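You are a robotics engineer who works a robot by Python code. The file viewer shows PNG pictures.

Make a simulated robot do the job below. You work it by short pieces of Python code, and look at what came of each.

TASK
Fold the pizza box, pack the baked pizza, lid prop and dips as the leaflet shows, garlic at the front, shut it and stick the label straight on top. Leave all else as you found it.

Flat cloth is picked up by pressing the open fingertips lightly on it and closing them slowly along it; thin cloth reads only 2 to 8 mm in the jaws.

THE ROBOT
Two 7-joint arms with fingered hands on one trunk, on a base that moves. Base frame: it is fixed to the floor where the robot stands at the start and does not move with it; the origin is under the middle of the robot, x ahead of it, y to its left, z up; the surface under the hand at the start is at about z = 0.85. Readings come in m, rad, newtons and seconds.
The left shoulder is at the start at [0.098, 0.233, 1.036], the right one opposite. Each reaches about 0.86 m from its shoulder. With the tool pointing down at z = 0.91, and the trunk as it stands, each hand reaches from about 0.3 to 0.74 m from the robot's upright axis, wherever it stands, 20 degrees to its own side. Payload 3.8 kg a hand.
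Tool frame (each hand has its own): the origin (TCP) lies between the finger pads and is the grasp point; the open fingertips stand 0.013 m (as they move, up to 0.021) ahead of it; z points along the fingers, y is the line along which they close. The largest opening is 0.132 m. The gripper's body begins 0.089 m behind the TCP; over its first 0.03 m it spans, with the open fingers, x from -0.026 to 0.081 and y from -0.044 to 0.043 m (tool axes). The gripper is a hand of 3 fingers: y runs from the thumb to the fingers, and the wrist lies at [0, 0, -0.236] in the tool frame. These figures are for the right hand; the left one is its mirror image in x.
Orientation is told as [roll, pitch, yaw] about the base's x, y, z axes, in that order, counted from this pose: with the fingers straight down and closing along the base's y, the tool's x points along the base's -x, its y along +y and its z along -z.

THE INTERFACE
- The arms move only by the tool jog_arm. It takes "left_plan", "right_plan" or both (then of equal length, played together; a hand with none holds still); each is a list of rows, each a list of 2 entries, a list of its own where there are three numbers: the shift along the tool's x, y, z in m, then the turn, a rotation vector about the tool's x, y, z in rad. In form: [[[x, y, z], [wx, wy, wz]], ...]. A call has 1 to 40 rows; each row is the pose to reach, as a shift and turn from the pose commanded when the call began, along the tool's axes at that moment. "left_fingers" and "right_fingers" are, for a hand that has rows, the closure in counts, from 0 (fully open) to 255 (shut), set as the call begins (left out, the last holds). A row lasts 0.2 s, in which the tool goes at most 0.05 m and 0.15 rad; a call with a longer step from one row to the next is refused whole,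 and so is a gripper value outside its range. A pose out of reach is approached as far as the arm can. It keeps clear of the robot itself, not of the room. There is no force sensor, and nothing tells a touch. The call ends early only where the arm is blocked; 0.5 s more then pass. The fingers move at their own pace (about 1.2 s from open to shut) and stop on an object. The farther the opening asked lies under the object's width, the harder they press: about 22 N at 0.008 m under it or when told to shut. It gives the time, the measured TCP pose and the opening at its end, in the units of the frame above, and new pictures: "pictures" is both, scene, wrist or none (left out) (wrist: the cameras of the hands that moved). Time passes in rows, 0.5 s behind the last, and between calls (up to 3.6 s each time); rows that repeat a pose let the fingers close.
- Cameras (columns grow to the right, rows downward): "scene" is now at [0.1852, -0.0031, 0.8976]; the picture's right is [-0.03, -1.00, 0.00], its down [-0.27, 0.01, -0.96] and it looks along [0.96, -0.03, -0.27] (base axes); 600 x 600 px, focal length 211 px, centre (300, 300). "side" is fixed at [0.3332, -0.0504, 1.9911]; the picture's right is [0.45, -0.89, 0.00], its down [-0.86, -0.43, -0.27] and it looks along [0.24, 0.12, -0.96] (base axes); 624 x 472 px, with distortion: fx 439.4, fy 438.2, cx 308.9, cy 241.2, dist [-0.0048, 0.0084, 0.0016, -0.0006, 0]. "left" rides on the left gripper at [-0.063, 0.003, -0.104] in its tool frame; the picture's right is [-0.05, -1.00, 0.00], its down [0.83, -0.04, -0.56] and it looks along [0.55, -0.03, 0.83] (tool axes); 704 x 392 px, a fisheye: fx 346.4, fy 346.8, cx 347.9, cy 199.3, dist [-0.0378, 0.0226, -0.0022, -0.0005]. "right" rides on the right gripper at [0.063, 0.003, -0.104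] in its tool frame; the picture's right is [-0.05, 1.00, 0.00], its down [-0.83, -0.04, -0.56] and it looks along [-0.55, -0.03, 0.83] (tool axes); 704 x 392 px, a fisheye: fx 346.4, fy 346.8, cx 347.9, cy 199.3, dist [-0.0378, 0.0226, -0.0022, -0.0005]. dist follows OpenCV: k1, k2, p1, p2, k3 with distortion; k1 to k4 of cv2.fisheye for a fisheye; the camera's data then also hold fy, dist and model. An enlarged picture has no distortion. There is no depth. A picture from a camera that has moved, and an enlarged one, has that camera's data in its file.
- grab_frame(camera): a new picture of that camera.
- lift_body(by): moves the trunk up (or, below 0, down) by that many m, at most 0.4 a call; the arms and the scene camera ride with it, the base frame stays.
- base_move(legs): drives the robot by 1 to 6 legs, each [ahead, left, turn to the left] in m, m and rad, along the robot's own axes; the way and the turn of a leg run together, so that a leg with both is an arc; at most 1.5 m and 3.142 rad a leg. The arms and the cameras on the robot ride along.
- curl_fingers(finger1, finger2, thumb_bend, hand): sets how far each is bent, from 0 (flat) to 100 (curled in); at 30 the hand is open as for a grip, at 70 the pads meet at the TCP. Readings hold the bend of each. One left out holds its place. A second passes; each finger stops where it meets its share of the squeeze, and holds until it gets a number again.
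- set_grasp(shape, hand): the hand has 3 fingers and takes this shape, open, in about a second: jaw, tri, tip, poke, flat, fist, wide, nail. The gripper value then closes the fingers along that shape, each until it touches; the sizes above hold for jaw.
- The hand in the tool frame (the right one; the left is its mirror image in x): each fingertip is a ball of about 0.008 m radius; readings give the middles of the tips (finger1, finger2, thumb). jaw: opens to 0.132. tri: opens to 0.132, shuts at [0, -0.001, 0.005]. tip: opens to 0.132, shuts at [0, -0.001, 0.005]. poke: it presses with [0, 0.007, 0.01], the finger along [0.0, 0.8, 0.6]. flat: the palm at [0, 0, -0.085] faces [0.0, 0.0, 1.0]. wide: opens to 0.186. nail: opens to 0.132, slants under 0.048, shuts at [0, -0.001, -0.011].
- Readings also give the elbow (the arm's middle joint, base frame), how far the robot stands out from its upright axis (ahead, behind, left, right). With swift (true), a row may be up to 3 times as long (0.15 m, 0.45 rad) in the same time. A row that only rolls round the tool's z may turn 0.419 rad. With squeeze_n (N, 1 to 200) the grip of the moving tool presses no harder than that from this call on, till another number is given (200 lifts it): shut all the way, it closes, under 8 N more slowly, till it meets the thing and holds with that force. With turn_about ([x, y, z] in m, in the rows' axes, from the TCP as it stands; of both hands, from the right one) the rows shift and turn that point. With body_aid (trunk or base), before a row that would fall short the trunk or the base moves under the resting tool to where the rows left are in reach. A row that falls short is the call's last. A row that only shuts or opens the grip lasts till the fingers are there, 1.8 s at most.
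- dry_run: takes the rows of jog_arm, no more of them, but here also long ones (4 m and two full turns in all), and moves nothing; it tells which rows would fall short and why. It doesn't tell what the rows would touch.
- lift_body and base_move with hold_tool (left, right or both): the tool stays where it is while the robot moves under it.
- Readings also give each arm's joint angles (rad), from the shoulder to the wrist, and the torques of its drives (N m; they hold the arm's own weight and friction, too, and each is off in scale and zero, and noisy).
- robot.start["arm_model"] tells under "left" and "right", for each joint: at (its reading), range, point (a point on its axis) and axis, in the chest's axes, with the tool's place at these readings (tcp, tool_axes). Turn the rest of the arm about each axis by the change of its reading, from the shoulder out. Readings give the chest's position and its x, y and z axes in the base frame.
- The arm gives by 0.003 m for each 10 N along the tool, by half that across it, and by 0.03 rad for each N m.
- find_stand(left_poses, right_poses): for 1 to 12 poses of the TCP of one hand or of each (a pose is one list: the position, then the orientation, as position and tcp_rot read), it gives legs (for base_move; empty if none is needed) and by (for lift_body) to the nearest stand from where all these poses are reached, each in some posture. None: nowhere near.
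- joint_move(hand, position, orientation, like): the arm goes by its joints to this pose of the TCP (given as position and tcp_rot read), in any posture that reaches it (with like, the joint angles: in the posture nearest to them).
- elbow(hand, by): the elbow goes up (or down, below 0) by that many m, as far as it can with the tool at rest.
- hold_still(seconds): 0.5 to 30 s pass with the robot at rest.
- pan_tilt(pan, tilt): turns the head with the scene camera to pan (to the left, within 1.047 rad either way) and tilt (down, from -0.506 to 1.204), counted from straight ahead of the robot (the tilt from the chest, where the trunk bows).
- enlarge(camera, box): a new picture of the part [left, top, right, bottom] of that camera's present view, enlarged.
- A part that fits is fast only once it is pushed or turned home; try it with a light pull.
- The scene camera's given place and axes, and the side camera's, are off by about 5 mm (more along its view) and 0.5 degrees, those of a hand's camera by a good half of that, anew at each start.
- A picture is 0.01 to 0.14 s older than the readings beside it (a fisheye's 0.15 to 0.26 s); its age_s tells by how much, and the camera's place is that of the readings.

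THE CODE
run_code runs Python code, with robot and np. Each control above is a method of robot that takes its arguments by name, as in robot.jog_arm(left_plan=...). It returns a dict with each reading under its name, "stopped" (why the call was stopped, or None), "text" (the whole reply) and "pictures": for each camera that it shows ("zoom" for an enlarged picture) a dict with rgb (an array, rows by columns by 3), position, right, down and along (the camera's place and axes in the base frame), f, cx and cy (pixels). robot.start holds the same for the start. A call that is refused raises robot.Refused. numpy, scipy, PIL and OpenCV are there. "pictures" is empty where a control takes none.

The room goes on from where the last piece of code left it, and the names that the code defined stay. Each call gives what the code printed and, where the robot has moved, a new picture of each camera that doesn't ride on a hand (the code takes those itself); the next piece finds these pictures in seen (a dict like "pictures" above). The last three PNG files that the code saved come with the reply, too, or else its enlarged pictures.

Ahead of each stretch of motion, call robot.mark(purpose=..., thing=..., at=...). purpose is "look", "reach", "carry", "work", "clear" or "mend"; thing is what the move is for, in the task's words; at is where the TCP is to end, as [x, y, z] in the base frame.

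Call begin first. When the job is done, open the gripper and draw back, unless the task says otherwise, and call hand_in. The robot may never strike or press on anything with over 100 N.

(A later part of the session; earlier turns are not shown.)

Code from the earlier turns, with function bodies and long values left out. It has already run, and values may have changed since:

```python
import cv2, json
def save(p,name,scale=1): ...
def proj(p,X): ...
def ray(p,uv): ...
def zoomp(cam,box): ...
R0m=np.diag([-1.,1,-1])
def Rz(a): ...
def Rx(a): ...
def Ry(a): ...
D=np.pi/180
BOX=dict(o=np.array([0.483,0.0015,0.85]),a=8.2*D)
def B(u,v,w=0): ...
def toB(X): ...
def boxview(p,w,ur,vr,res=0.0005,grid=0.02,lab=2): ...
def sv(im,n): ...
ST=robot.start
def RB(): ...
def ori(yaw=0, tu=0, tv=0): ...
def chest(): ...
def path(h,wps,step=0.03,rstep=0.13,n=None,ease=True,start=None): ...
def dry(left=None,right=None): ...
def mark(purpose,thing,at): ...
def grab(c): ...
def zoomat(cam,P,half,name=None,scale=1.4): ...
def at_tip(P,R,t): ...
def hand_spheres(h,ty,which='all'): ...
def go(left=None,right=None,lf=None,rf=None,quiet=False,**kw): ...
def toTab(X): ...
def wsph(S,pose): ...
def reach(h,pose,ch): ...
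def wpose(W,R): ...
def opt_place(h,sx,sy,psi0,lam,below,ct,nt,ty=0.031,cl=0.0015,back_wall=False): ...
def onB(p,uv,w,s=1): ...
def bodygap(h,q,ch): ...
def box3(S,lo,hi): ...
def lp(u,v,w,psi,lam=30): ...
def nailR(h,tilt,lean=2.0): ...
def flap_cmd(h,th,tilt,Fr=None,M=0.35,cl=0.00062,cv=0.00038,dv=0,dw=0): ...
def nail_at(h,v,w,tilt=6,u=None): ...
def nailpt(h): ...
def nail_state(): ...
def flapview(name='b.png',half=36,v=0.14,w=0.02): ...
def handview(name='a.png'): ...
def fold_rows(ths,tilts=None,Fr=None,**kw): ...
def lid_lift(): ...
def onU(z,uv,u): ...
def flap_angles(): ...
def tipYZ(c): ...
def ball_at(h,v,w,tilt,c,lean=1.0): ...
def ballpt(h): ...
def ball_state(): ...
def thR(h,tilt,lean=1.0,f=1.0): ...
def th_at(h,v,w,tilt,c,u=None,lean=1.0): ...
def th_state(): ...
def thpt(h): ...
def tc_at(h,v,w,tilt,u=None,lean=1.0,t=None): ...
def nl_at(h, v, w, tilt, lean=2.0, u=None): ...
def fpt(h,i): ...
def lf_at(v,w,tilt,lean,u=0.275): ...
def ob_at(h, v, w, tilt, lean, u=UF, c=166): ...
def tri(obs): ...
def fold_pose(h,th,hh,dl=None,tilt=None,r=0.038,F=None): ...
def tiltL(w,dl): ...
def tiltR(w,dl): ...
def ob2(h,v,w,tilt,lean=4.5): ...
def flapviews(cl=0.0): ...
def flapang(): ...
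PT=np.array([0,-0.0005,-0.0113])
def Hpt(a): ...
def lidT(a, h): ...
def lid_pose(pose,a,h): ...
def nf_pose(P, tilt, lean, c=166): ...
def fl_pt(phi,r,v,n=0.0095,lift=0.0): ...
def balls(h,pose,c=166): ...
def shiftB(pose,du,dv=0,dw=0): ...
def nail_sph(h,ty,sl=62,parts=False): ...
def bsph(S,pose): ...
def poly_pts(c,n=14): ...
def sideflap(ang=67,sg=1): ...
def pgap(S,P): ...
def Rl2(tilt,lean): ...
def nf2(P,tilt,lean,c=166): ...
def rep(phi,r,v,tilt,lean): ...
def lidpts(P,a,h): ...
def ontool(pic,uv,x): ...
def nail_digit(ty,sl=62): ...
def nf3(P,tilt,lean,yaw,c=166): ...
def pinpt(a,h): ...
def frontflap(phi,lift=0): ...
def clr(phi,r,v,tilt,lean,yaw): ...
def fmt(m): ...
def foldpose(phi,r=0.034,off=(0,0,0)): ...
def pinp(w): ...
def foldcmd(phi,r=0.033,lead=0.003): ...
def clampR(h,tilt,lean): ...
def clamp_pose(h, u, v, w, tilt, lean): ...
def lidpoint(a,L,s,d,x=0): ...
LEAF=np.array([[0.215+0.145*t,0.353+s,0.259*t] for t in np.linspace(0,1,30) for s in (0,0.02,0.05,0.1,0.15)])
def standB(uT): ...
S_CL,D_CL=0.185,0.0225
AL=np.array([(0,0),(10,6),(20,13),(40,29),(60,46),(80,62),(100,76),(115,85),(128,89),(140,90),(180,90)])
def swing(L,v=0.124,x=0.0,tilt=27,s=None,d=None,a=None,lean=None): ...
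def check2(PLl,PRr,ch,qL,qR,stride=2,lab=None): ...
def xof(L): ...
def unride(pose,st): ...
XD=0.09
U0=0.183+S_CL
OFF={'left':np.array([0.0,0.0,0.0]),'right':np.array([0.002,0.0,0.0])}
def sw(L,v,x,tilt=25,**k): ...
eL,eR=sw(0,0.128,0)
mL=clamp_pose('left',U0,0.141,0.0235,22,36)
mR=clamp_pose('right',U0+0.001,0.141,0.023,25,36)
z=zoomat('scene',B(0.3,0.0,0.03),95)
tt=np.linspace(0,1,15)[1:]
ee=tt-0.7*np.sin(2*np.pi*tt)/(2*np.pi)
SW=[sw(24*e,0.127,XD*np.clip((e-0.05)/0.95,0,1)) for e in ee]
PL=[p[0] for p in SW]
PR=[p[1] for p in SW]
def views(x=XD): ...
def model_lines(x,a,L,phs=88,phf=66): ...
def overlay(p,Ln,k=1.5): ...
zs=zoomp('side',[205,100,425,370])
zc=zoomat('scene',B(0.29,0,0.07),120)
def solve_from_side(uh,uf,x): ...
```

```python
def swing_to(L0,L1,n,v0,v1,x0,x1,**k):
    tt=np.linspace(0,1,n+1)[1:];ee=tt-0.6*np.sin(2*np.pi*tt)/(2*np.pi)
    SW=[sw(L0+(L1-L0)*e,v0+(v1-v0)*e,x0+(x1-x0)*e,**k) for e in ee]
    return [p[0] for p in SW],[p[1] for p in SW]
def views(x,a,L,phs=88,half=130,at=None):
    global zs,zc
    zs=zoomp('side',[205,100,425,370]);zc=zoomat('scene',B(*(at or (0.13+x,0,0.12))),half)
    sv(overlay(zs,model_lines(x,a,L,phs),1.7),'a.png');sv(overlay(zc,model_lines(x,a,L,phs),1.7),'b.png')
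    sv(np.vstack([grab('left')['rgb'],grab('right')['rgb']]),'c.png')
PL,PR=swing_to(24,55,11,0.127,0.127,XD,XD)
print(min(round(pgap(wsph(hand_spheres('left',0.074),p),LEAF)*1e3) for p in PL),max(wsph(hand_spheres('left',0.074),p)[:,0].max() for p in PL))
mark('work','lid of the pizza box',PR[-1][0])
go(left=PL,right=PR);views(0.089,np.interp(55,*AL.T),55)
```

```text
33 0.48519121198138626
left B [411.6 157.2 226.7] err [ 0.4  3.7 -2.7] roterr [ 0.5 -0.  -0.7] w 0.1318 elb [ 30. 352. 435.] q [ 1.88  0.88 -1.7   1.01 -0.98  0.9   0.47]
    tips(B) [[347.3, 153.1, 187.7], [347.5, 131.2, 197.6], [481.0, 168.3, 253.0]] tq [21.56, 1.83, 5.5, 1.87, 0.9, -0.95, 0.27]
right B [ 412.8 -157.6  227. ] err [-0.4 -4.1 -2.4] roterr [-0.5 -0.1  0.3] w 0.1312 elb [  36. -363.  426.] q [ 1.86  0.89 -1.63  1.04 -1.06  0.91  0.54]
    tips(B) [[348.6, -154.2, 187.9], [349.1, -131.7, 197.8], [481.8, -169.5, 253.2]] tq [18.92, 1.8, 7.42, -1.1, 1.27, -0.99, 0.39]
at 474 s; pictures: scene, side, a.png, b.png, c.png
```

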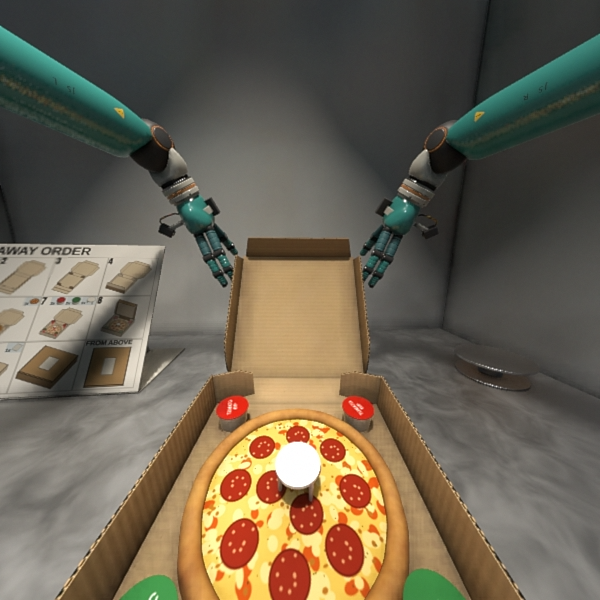

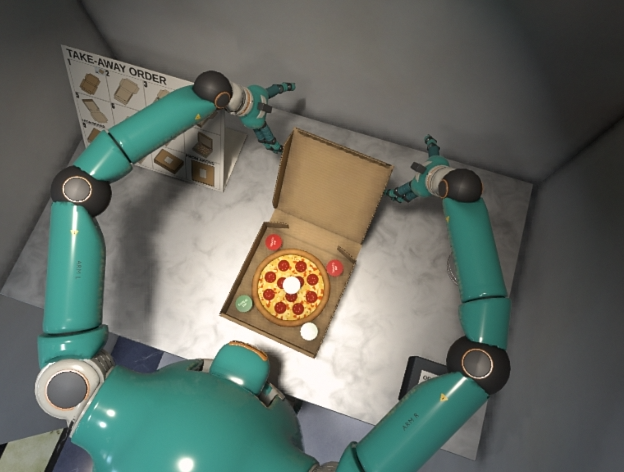

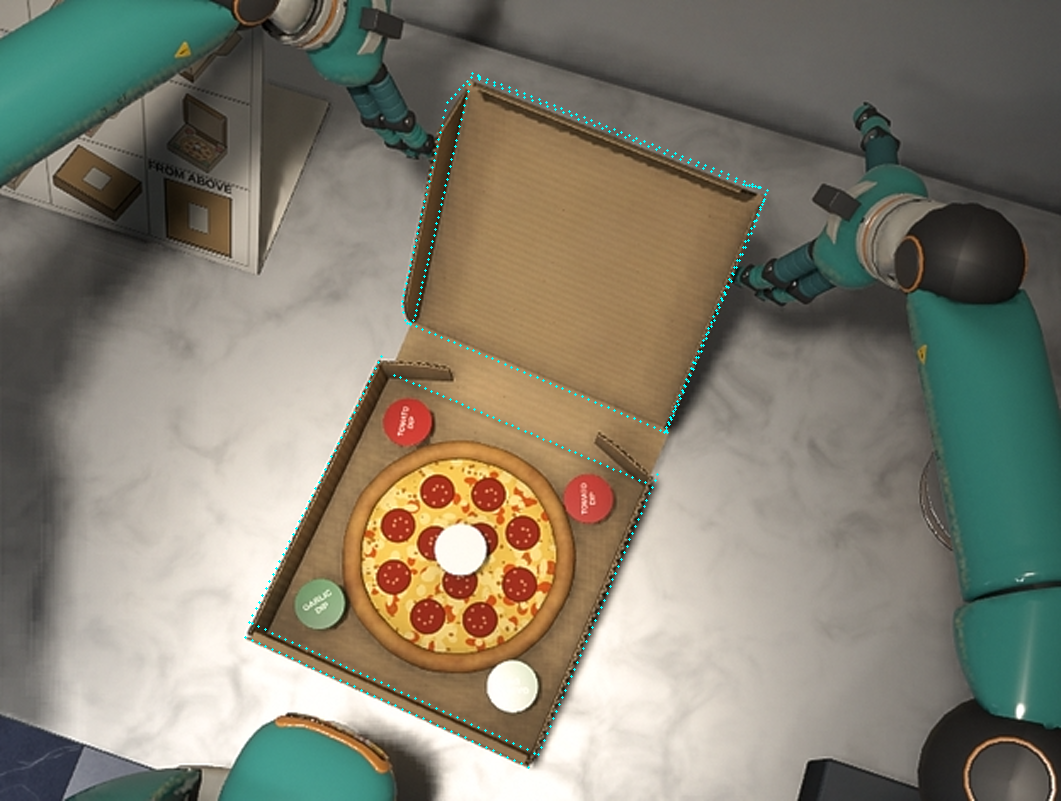

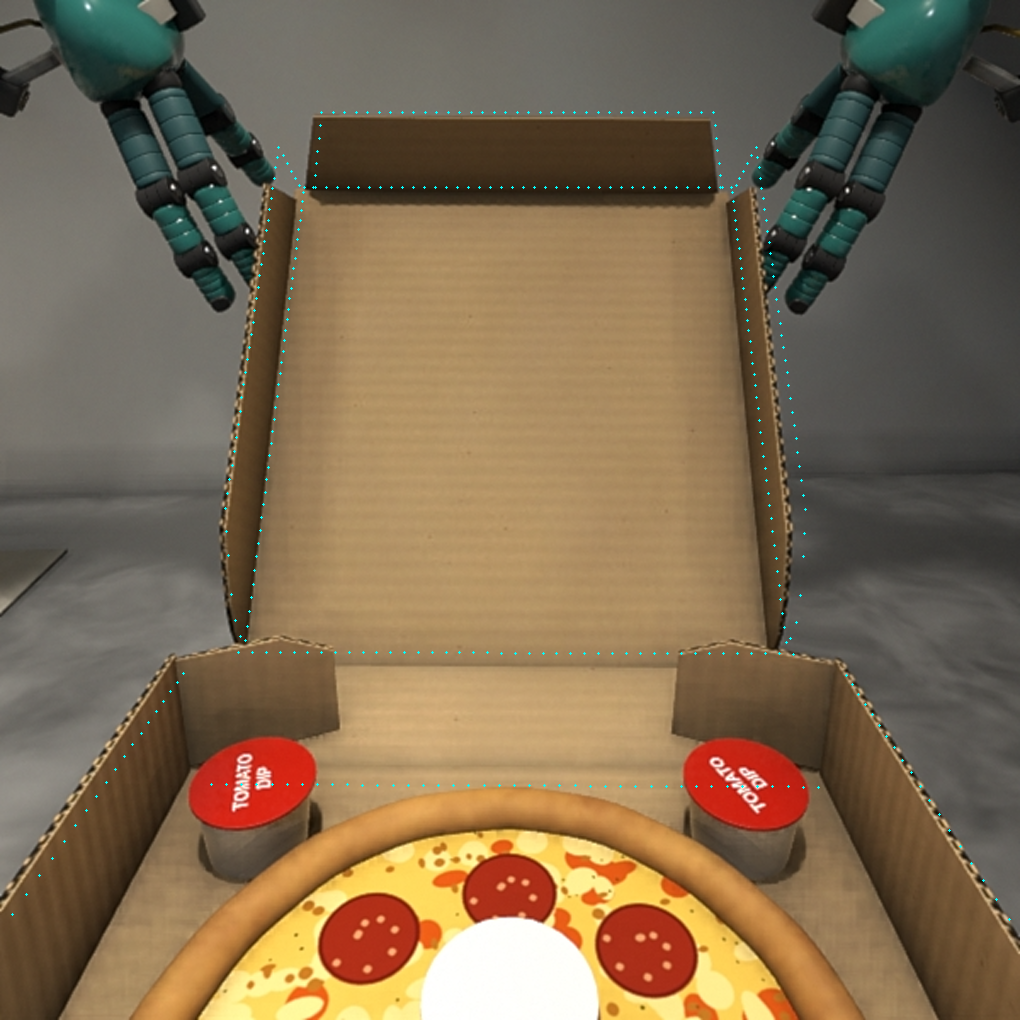

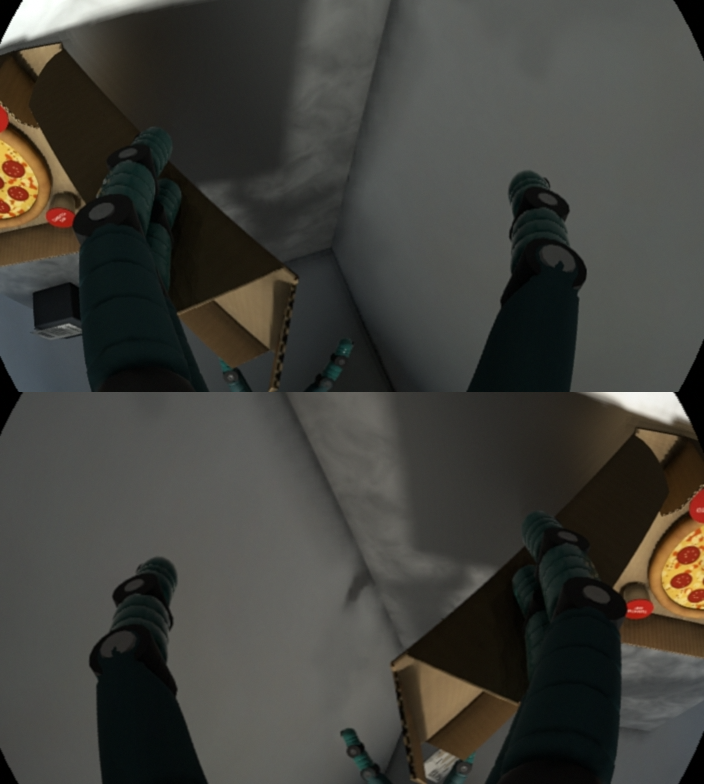

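```python
z1=zoomat('scene',B(0.225,0.095,0.03),40);z2=zoomat('scene',B(0.225,-0.095,0.03),40);sv(np.hstack([z1['rgb'],z2['rgb']]),'a.png')
z3=zoomat('side',B(0.225,0.0,0.025),65);save(z3,'b.png',1.8)
z4=zoomat('side',B(-0.045,0.0,0.05),65);save(z4,'c.png',1.8)
```

```text
at 474 s; pictures: a.png, b.png, c.png
```

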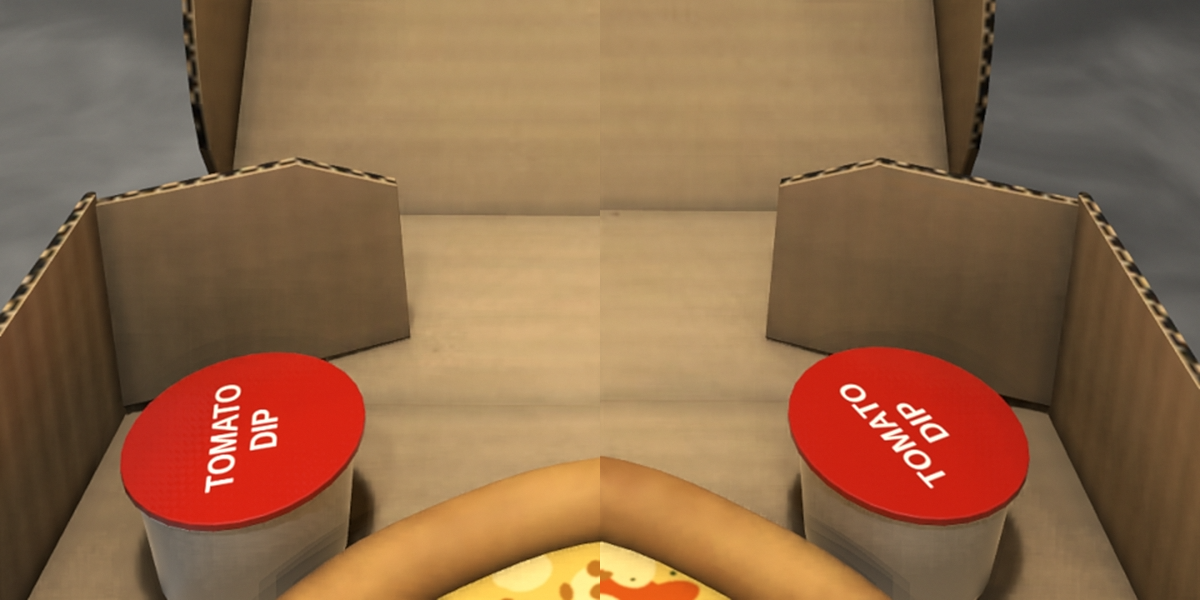

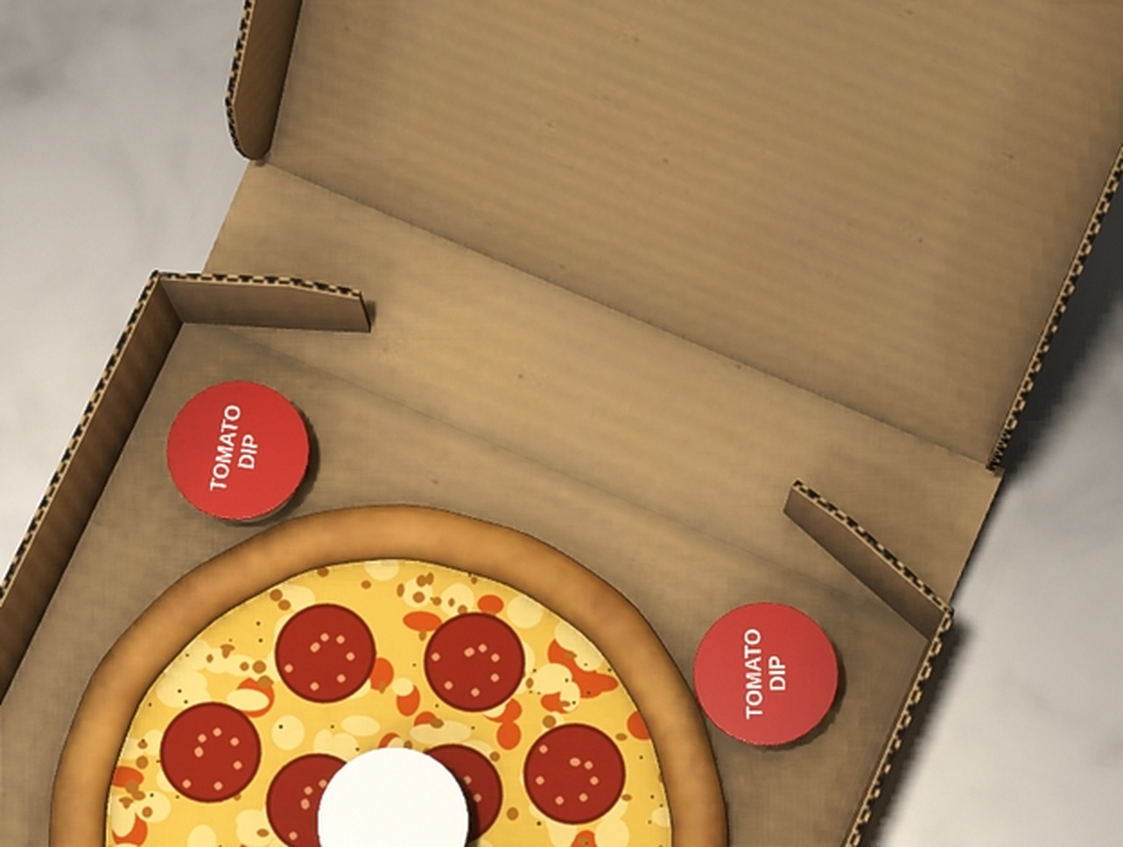

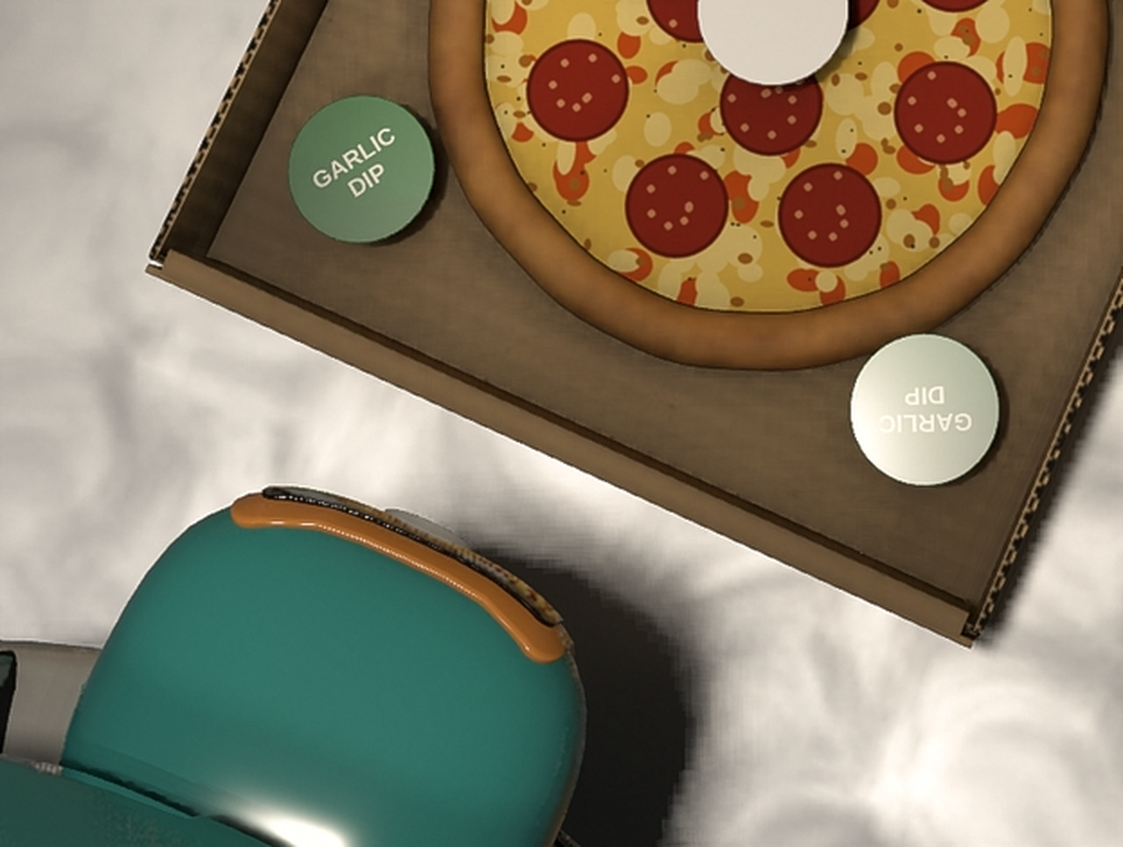

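```python
k=1.8
for nm,z,a,b in [('L tip bot',z1,(409,338),(369,331)),('L tip top',z1,(396,185),(361,294)),('L root top',z1,(97,206),(161,279)),('L root bot',z1,(124,405),(183,322)),
   ('R tip bot',z2,(167,338),(784,511)),('R tip top',z2,(180,185),(796,486)),('R root top',z2,(478,205),(944,610)),('R root bot',z2,(450,405),(926,637))]:
    print(nm,tri([(z,a),(z3,(b[0]/k,b[1]/k))]))
def line_uw(obs):
    # a line along v seen in two pictures: intersect the two rays in the (u,w) plane
    A=[];b=[]
    for p,uv in obs:
        o=toB(p['position']);d=RB().T@ray(p,uv);n=np.array([-d[2],d[0]]);n/=np.linalg.norm(n);A.append(n);b.append(n@o[[0,2]])
    return np.linalg.lstsq(np.array(A),np.array(b),rcond=None)[0].round(4)
print('hinge',line_uw([(z1,(500,215)),(z3,(500/k,264/k))]),line_uw([(z2,(100,211)),(z3,(800/k,388/k))]))
print('rear',line_uw([(z1,(500,404)),(z3,(450/k,424/k))]),line_uw([(z2,(100,403)),(z3,(700/k,527/k))]))
```

```text
L tip bot (array([0.2295, 0.0718, 0.0188]), array([0.0017, 0.0017]))
L tip top (array([0.229 , 0.0727, 0.0562]), array([0.002, 0.002]))
L root top (array([0.2062, 0.1274, 0.0651]), array([0.0017, 0.0017]))
L root bot (array([0.2084, 0.1262, 0.0183]), array([0.002, 0.002]))
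R tip bot (array([ 0.2299, -0.0684,  0.0168]), array([0.0017, 0.0017]))
R tip top (array([ 0.2283, -0.07  ,  0.0548]), array([0.0022, 0.0022]))
R root top (array([ 0.2092, -0.1255,  0.0622]), array([0.0013, 0.0013]))
R root bot (array([ 0.2115, -0.1239,  0.0146]), array([0.0012, 0.0012]))
hinge [0.2635 0.0279] [0.2646 0.0267]
rear [0.2136 0.0147] [0.2154 0.0122]
at 474 s; pictures: none, as the robot has not moved
```

```python
K=np.array([(0.084,13,50,27),(0.079,9,32,37),(0.066,3,12,44)])
wl=[];wr=[]
for x,a,L,ln in K:
    p=sw(L,0.127,x,a=a,s=0.190,lean=ln);wl.append(p[0]);wr.append(p[1])
PL=path('left',wl,n=13);PR=path('right',wr,n=13)
P=lidpoint(3,12,0.190,D_CL,0.066)
oL=clamp_pose('left',P[0]-0.002,0.148,P[1]-0.006,18,44);oR=clamp_pose('right',P[0],0.150,P[1]-0.006,24,44)
PL+=path('left',[oL],n=5,start=PL[-1]);PR+=path('right',[oR],n=5,start=PR[-1])
print([round(pgap(wsph(hand_spheres('left',0.074),p),LEAF)*1e3) for p in PL],max(wsph(hand_spheres('left',0.074),p)[:,0].max() for p in PL),max(reach('left',p,chest())[0] for p in PL))
dry(left=PL,right=PR)
mark('mend','lid of the pizza box',PR[-1][0])
go(left=PL,right=PR);views(0.066,1,7,67)
```

```text
[50, 45, 40, 36, 34, 33, 34, 36, 38, 42, 45, 48, 51, 49, 47, 44, 42, 40] 0.4799855849531309 0.588070090993445
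dry: every row is in reach
left B [477.9 176.2 107.8] err [ 0.  -0.2  0.4] roterr [-0.  -0.1 -0.4] w 0.1318 elb [ 54. 320. 381.] q [ 1.78  0.72 -2.02  0.97 -1.23  0.32  0.74]
    tips(B) [[428.3, 170.5, 51.4], [428.8, 147.6, 58.7], [535.0, 190.9, 154.2]] tq [20.31, 4.61, 2.7, -0.94, -0.42, -0.53, -0.14]
right B [ 478.8 -185.6  104.9] err [-1.  -2.3  0.7] roterr [ 0.1 -0.  -0. ] w 0.1315 elb [  53. -352.  358.] q [ 1.67  0.78 -1.82  0.98 -1.27  0.34  0.7 ]
    tips(B) [[429.1, -174.7, 49.5], [428.1, -152.0, 58.1], [535.5, -205.8, 149.2]] tq [17.61, 5.5, 5.44, -2.63, -0.04, -0.6, -0.02]
at 478 s; pictures: scene, side, a.png, b.png, c.png
```

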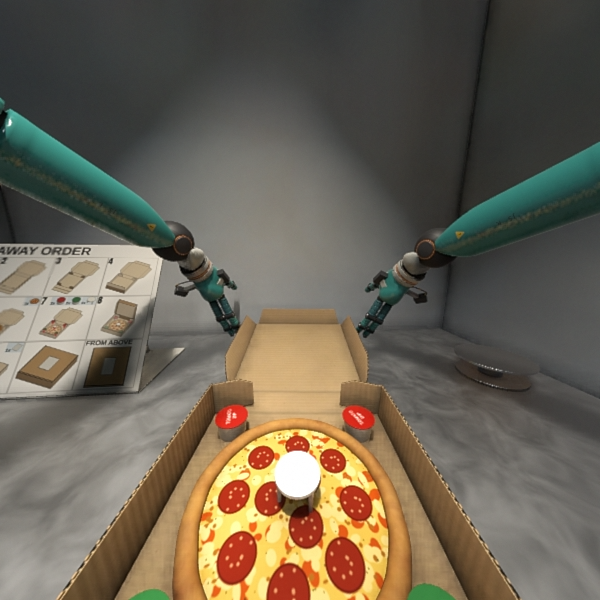

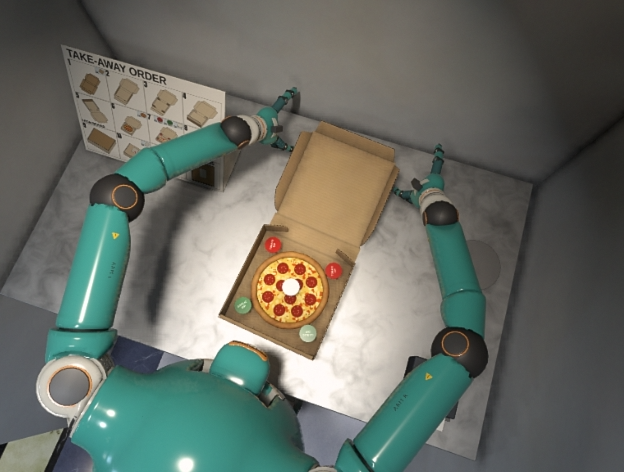

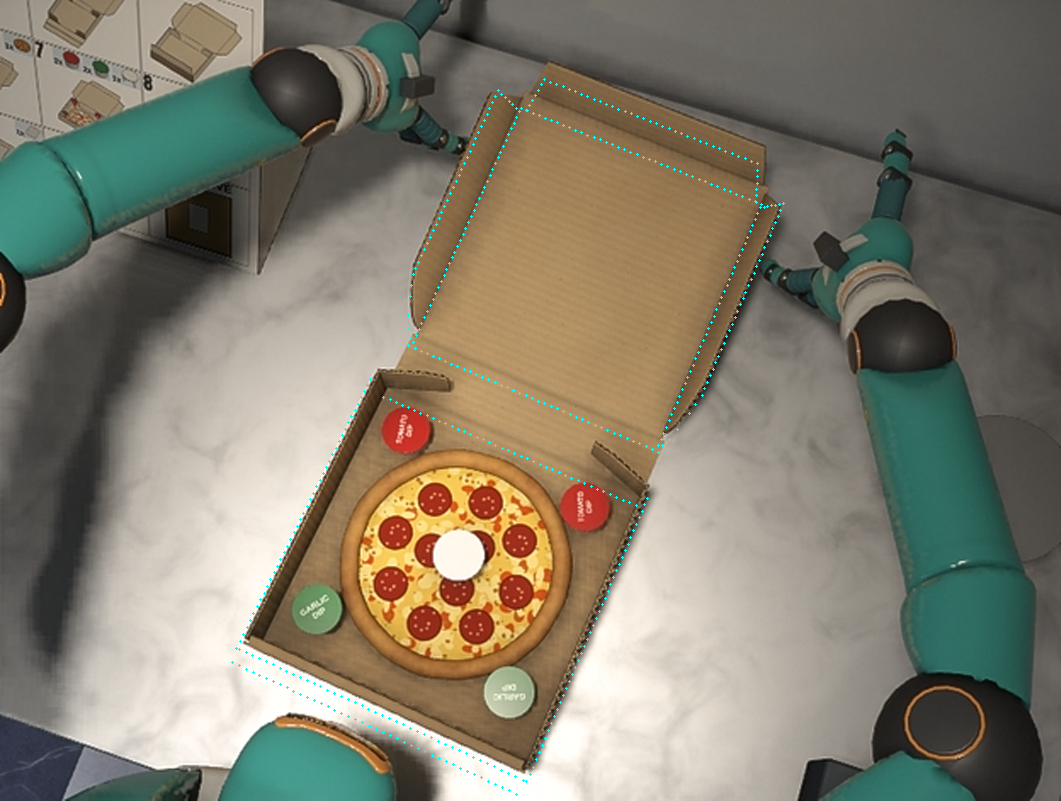

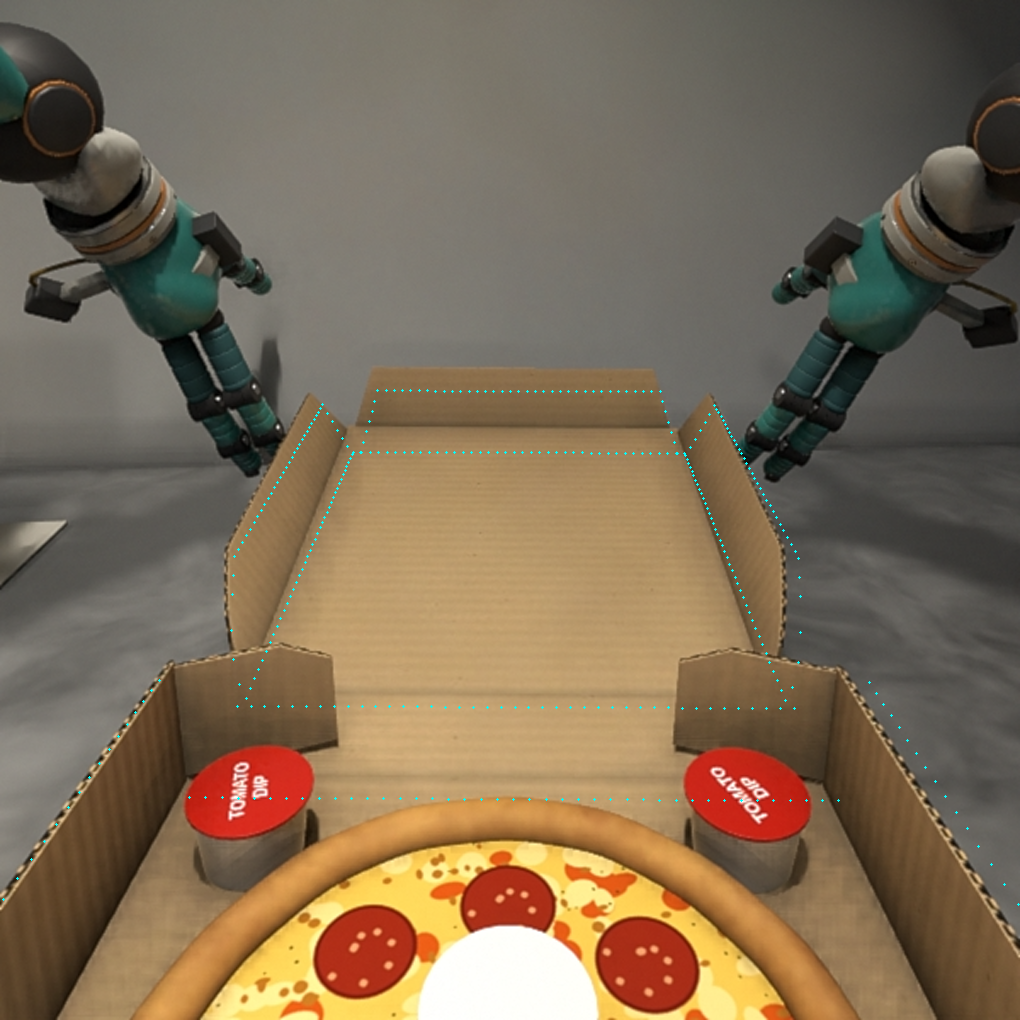

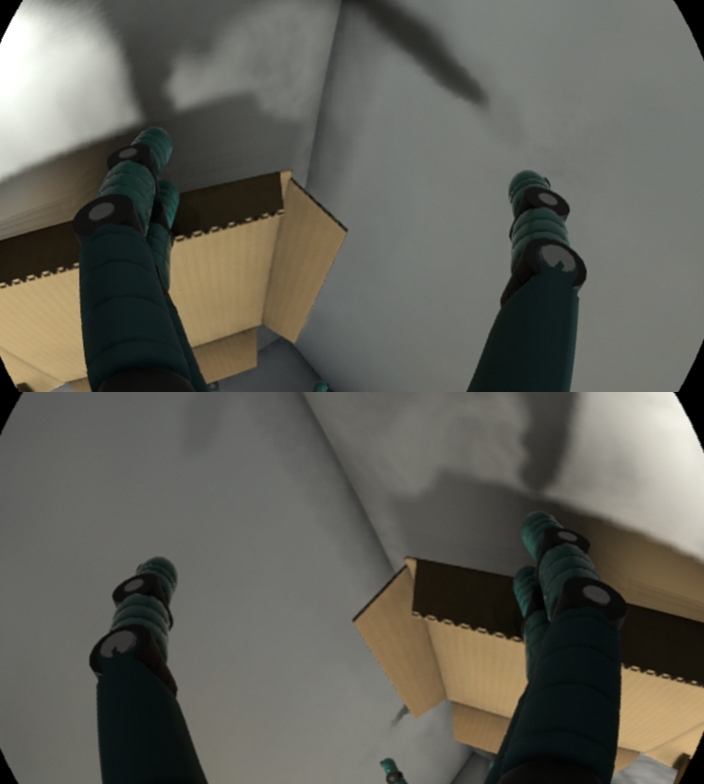

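```python
BOX['o']=B(0.0775,0.0)
s=zoomp('side',[215,195,375,365]);sv(boxview(s,0.054,(-0.17,0.21),(-0.17,0.17),res=0.0004,grid=0.01),'a.png')
sv(overlay(zc,model_lines(0.0,1,11,67),1.7),'b.png');sv(overlay(zs,model_lines(0.0,1,11,67),1.7),'c.png')
print(toTab(B(0,0)))
```

```text
[0.00526127 0.07861717 0.        ]
at 478 s; pictures: a.png, b.png, c.png
```

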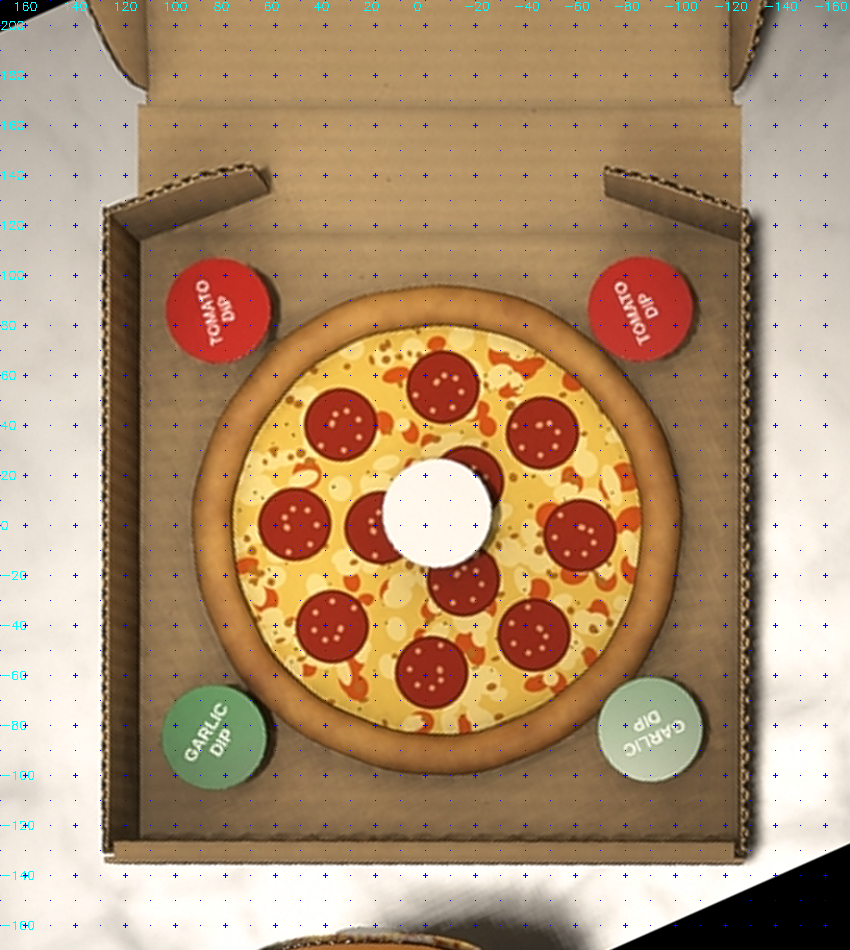

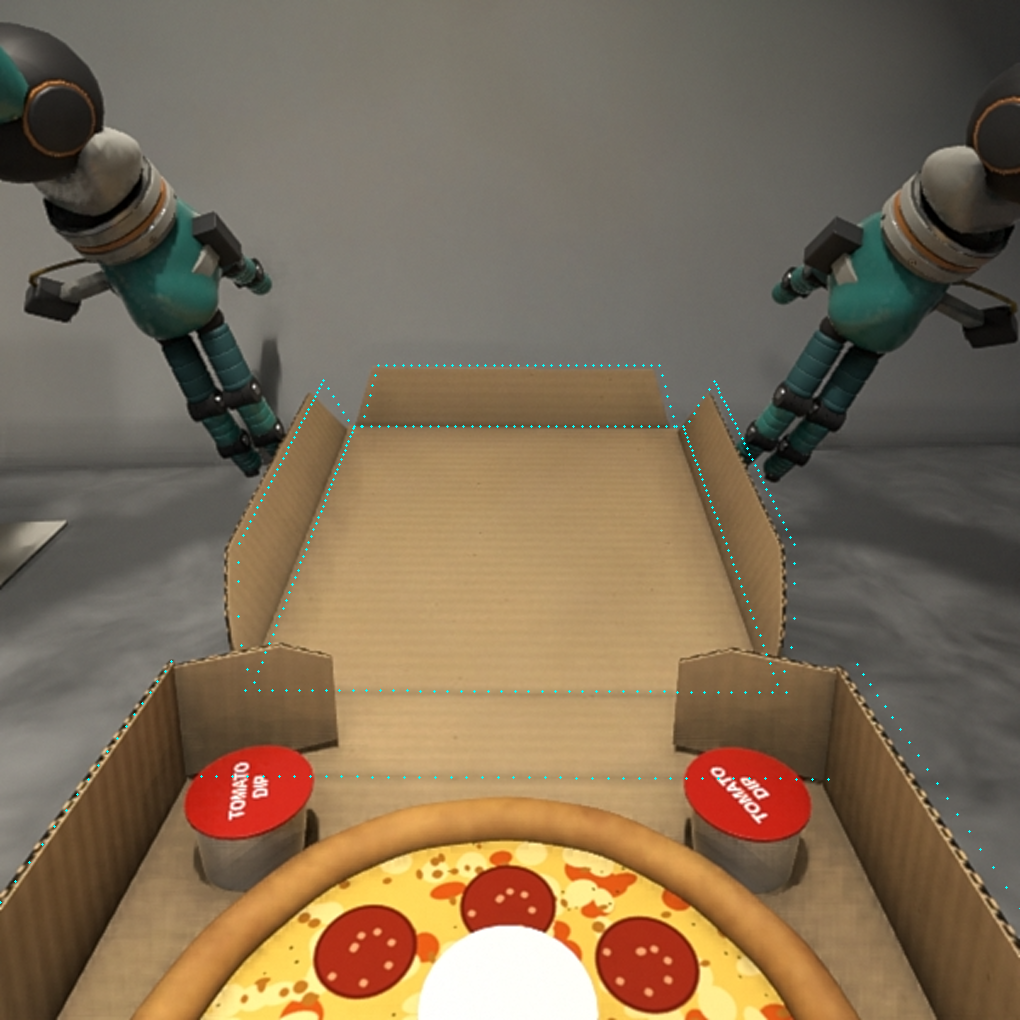

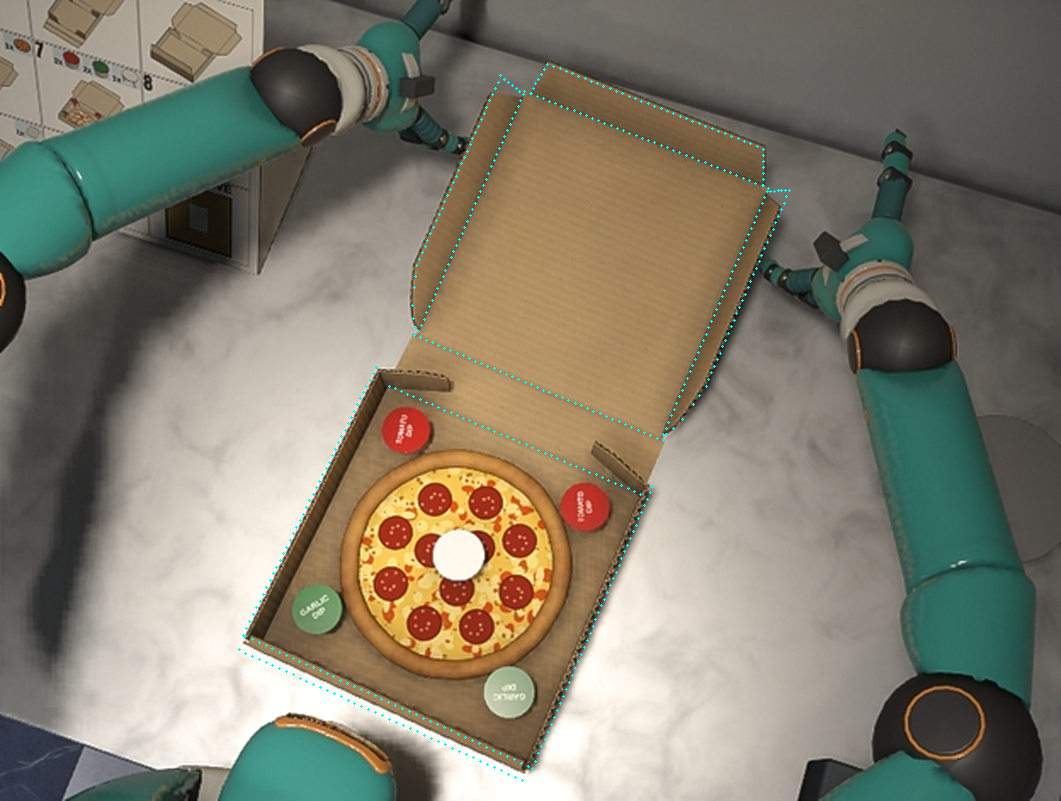

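```python
S_P=0.12
def rpinch(a,L,lean,x=0.0,s=None,t=20,d=0.0241,v=-0.132,dn=0.0):
    P=lidpoint(a,L,s or S_P,d+dn,x);R=RB()@Ry(-L*D)@Rx(t*D)@Ry(-(lean-L)*D)@R0m
    return at_tip(B(P[0],v-dn*np.tan(t*D),P[1]),R,PT)
def earpose(u,w,lean=45,v=0.0725):
    R=ori(0,lean,0)@Rz(4.6*D);return at_tip(B(u,v,w),R,[0.012,0.074,0.005])
e=earpose(0.139,0.048);print([toB(e[0]+e[1]@np.array(t)).round(4) for t in ([0.012,0.074,0.005],[-0.012,0.074,0.005],[0,-0.075,0.004],[0.035,0,-0.12],[0,0,-0.236])])
SCH=np.array([(11,1,20),(33,10,28),(48,27,40),(66,44,55),(80,57,57),(95,74,58),(112,90,58)])
def rp(L,**k): return rpinch(np.interp(L,SCH[:,0],SCH[:,1]),L,np.interp(L,SCH[:,0],SCH[:,2]),**k)
# approach
aR=[clamp_pose('right',0.335,0.155,0.12,22,36),rp(11,dn=0.075),rp(11,dn=0.03),rp(11)]
aL=[clamp_pose('left',0.33,0.14,0.12,14,42),earpose(0.185,0.115),earpose(0.165,0.075),earpose(0.160,0.050)]
PR=path('right',aR,step=0.025);PL=path('left',aL,step=0.025);n=max(len(PR),len(PL));PR=path('right',aR,n=n);PL=path('left',aL,n=n);print(n,len(PL),len(PR))
def lidcloud(a,L,phs=68):
    C=np.array([0.129,0.002]);H=C+0.054*np.array([np.cos(a*D),np.sin(a*D)]);e=np.array([np.cos(L*D),np.sin(L*D)]);n=np.array([-e[1],e[0]])
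    F=H+0.2525*e;Tp=F+0.0455*(e*np.cos(66*D)+n*np.sin(66*D));P=lambda q,v:np.array([q[0],v,q[1]])
    out={'back':poly_pts([P(C,.125),P(C,-.125),P(H,-.125),P(H,.125)],14),'lid':poly_pts([P(H,.1225),P(F,.1225),P(F,-.1225),P(H,-.1225)],30),'front':poly_pts([P(F,.117),P(F,-.117),P(Tp,-.105),P(Tp,.105)],12)}
    for sg,nm in ((1,'fl'),(-1,'fr')):
        q=lambda s,d:P(H+s*e+d*np.sin(phs*D)*n,sg*(0.1225+d*np.cos(phs*D)))
        out[nm]=poly_pts([q(0.005,0),q(0.249,0),q(0.232,0.045),q(0.04,0.045)],14)
    return out
HL=hand_spheres('left',0.074);NR=nail_sph('right',0.031);NRc=nail_sph('right',0.009)
LC=lidcloud(1,11);allc=np.vstack(list(LC.values()))
print('L',[round(pgap(bsph(HL,p),allc)*1e3) for p in PL]);print('R',[round(pgap(bsph(NR,p),allc)*1e3) for p in PR])
qL,qR=check2(PL,PR,chest(),ST['left_joint angles'],ST['right_joint angles'],3)
Lr=list(np.arange(11,113,5.0))
PR2=[rp(L) for L in Lr];PL2=[earpose(0.139,0.048)]*len(Lr)
check2(PL2,PR2,chest(),qL,qR,2,lab=Lr)
for L in (33,48,66,80,95,112):
    LC=lidcloud(np.interp(L,SCH[:,0],SCH[:,1]),L)
    print(L,'R',{k:round(pgap(bsph(NRc,rp(L)),c)*1e3) for k,c in LC.items()},'L',{k:round(pgap(bsph(HL,earpose(0.139,0.048)),c)*1e3) for k,c in LC.items()})
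```

```text
[array([0.139 , 0.0725, 0.048 ]), array([0.1559, 0.0706, 0.0649]), array([ 0.1383, -0.077 ,  0.0487]), array([0.0302, 0.0006, 0.116 ]), array([-0.0272, -0.0022,  0.2227])]
23 23 23
L [-2, 20, 34, 35, 35, 35, 36, 37, 39, 43, 48, 53, 60, 66, 72, 77, 81, 84, 86, 83, 75, 55, 36]
R [36, 57, 70, 72, 73, 74, 74, 74, 74, 73, 73, 72, 71, 69, 67, 65, 62, 58, 52, 36, 24, 21, 21]
0 R e0.000 d0.583 [-0.06 -0.27  0.37] [ 1.7  0.8 -1.8  1.  -1.2  0.4  0.6] | L e0.000 d0.575 [0.01 0.4  0.41] [ 1.9  0.7 -2.1  1.  -1.2  0.4  0.8] gap 0.278 body 0.144 minv -0.321 leaf 0.034
3 R e0.000 d0.588 [-0.06 -0.26  0.39] [ 1.8  0.8 -1.7  0.9 -1.1  0.7  0.6] | L e0.000 d0.558 [-0.    0.4   0.45] [ 2.   0.8 -2.1  1.1 -1.3  0.4  0.8] gap 0.272 body 0.138 minv -0.316 leaf 0.043
6 R e0.000 d0.577 [-0.06 -0.27  0.4 ] [ 1.8  0.8 -1.8  1.  -1.1  0.7  0.9] | L e0.000 d0.534 [-0.01  0.38  0.47] [ 2.1  0.7 -2.2  1.3 -1.5  0.4  0.8] gap 0.253 body 0.128 minv -0.321 leaf 0.077
9 R e0.000 d0.561 [-0.07 -0.28  0.42] [ 1.9  0.9 -1.9  1.1 -1.1  0.7  1.3] | L e0.000 d0.506 [-0.02  0.34  0.5 ] [ 2.2  0.6 -2.3  1.4 -1.7  0.4  0.9] gap 0.166 body 0.108 minv -0.328 leaf 0.136
12 R e0.000 d0.546 [-0.07 -0.28  0.43] [ 1.9  0.9 -1.9  1.2 -1.1  0.7  1.6] | L e0.000 d0.479 [-0.03  0.3   0.52] [ 2.3  0.5 -2.4  1.6 -1.8  0.5  0.9] gap 0.074 body 0.085 minv -0.333 leaf 0.176
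15 R e0.000 d0.540 [-0.07 -0.28  0.43] [ 1.9  0.9 -2.   1.3 -1.   0.7  1.9] | L e0.000 d0.455 [-0.05  0.26  0.53] [ 2.4  0.4 -2.4  1.7 -2.   0.6  0.8] gap 0.027 body 0.062 minv -0.334 leaf 0.204
18 R e0.000 d0.546 [-0.07 -0.28  0.42] [ 1.9  0.9 -2.   1.2 -0.9  0.7  2. ] | L e0.000 d0.434 [-0.06  0.22  0.54] [ 2.4  0.3 -2.4  1.8 -2.1  0.6  0.7] gap 0.056 body 0.044 minv -0.329 leaf 0.221
21 R e0.000 d0.563 [-0.05 -0.25  0.39] [ 1.8  0.8 -2.   1.1 -0.9  0.6  2. ] | L e0.000 d0.422 [-0.05  0.21  0.51] [ 2.3  0.2 -2.4  1.8 -2.2  0.7  0.9] gap 0.082 body 0.039 minv -0.306 leaf 0.219
22 R e0.000 d0.570 [-0.05 -0.25  0.37] [ 1.7  0.7 -2.   1.1 -0.9  0.6  2. ] | L e0.000 d0.425 [-0.04  0.21  0.49] [ 2.3  0.2 -2.4  1.8 -2.3  0.8  0.9] gap 0.082 body 0.039 minv -0.299 leaf 0.216
11.0 R e0.000 d0.570 [-0.05 -0.25  0.37] [ 1.7  0.7 -2.   1.1 -0.9  0.6  2. ] | L e0.000 d0.410 [-0.05  0.2   0.49] [ 2.3  0.2 -2.4  1.9 -2.3  0.8  1. ] gap 0.093 body 0.037 minv -0.299 leaf 0.220
21.0 R e0.000 d0.546 [-0.06 -0.26  0.4 ] [ 1.8  0.8 -2.   1.2 -1.   0.5  2.1] | L e0.000 d0.410 [-0.05  0.2   0.49] [ 2.3  0.2 -2.4  1.9 -2.3  0.8  1. ] gap 0.097 body 0.037 minv -0.312 leaf 0.220
31.0 R e0.000 d0.519 [-0.07 -0.27  0.43] [ 1.9  0.8 -2.1  1.4 -1.1  0.4  2.2] | L e0.000 d0.410 [-0.05  0.2   0.49] [ 2.3  0.2 -2.4  1.9 -2.3  0.8  1. ] gap 0.100 body 0.037 minv -0.318 leaf 0.220
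41.0 R e0.000 d0.478 [-0.08 -0.24  0.49] [ 2.2  0.8 -2.4  1.6 -1.3  0.1  2.5] | L e0.000 d0.410 [-0.05  0.2   0.49] [ 2.3  0.2 -2.4  1.9 -2.3  0.8  1. ] gap 0.096 body 0.037 minv -0.289 leaf 0.220
51.0 R e0.000 d0.433 [-0.09 -0.24  0.52] [ 2.2  0.8 -2.5  1.8  0.1 -0.2  1.1] | L e0.000 d0.410 [-0.05  0.2   0.49] [ 2.3  0.2 -2.4  1.9 -2.3  0.8  1. ] gap 0.082 body 0.037 minv -0.293 leaf 0.220
61.0 R e0.000 d0.389 [-0.11 -0.26  0.52] [ 2.3  0.9 -2.5  2.   0.  -0.5  1. ] | L e0.000 d0.410 [-0.05  0.2   0.49] [ 2.3  0.2 -2.4  1.9 -2.3  0.8  1. ] gap 0.065 body 0.037 minv -0.315 leaf 0.220
71.0 R e0.000 d0.353 [-0.11 -0.27  0.52] [ 2.3  0.9 -2.5  2.1 -0.  -0.7  1. ] | L e0.000 d0.410 [-0.05  0.2   0.49] [ 2.3  0.2 -2.4  1.9 -2.3  0.8  1. ] gap 0.048 body 0.037 minv -0.323 leaf 0.220
81.0 R e0.000 d0.321 [-0.12 -0.27  0.54] [ 2.3  0.9 -2.5  2.3  0.  -0.8  1. ] | L e0.000 d0.410 [-0.05  0.2   0.49] [ 2.3  0.2 -2.4  1.9 -2.3  0.8  1. ] gap 0.036 body 0.037 minv -0.318 leaf 0.220
91.0 R e0.000 d0.290 [-0.12 -0.26  0.55] [ 2.4  0.9 -2.5  2.4  0.  -0.9  0.9] | L e0.000 d0.410 [-0.05  0.2   0.49] [ 2.3  0.2 -2.4  1.9 -2.3  0.8  1. ] gap 0.023 body 0.037 minv -0.310 leaf 0.220
101.0 R e0.000 d0.262 [-0.12 -0.24  0.55] [ 2.4  0.9 -2.5  2.5  0.1 -1.   0.9] | L e0.000 d0.410 [-0.05  0.2   0.49] [ 2.3  0.2 -2.4  1.9 -2.3  0.8  1. ] gap 0.007 body 0.037 minv -0.297 leaf 0.220
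111.0 R e0.018 d0.239 [-0.1  -0.21  0.55] [ 2.4  0.7 -2.5  2.5  0.2 -1.1  0.9] | L e0.000 d0.410 [-0.05  0.2   0.49] [ 2.3  0.2 -2.4  1.9 -2.3  0.8  1. ] gap 0.001 body 0.033 minv -0.261 leaf 0.220
33 R {'back': 101, 'lid': 16, 'front': 115, 'fl': 225, 'fr': -1} L {'back': 32, 'lid': 47, 'front': 241, 'fl': 64, 'fr': 63}
48 R {'back': 101, 'lid': 15, 'front': 115, 'fl': 225, 'fr': -1} L {'back': 26, 'lid': 32, 'front': 212, 'fl': 54, 'fr': 54}
66 R {'back': 101, 'lid': 15, 'front': 115, 'fl': 225, 'fr': -1} L {'back': 17, 'lid': 11, 'front': 162, 'fl': 47, 'fr': 45}
80 R {'back': 102, 'lid': 13, 'front': 98, 'fl': 222, 'fr': -1} L {'back': 7, 'lid': -5, 'front': 130, 'fl': 43, 'fr': 40}
95 R {'back': 105, 'lid': 11, 'front': 71, 'fl': 218, 'fr': -1} L {'back': -7, 'lid': -8, 'front': 93, 'fl': 42, 'fr': 38}
112 R {'back': 108, 'lid': 9, 'front': 42, 'fl': 211, 'fr': -1} L {'back': -8, 'lid': -11, 'front': 19, 'fl': 43, 'fr': 39}
at 478 s; pictures: none, as the robot has not moved
```

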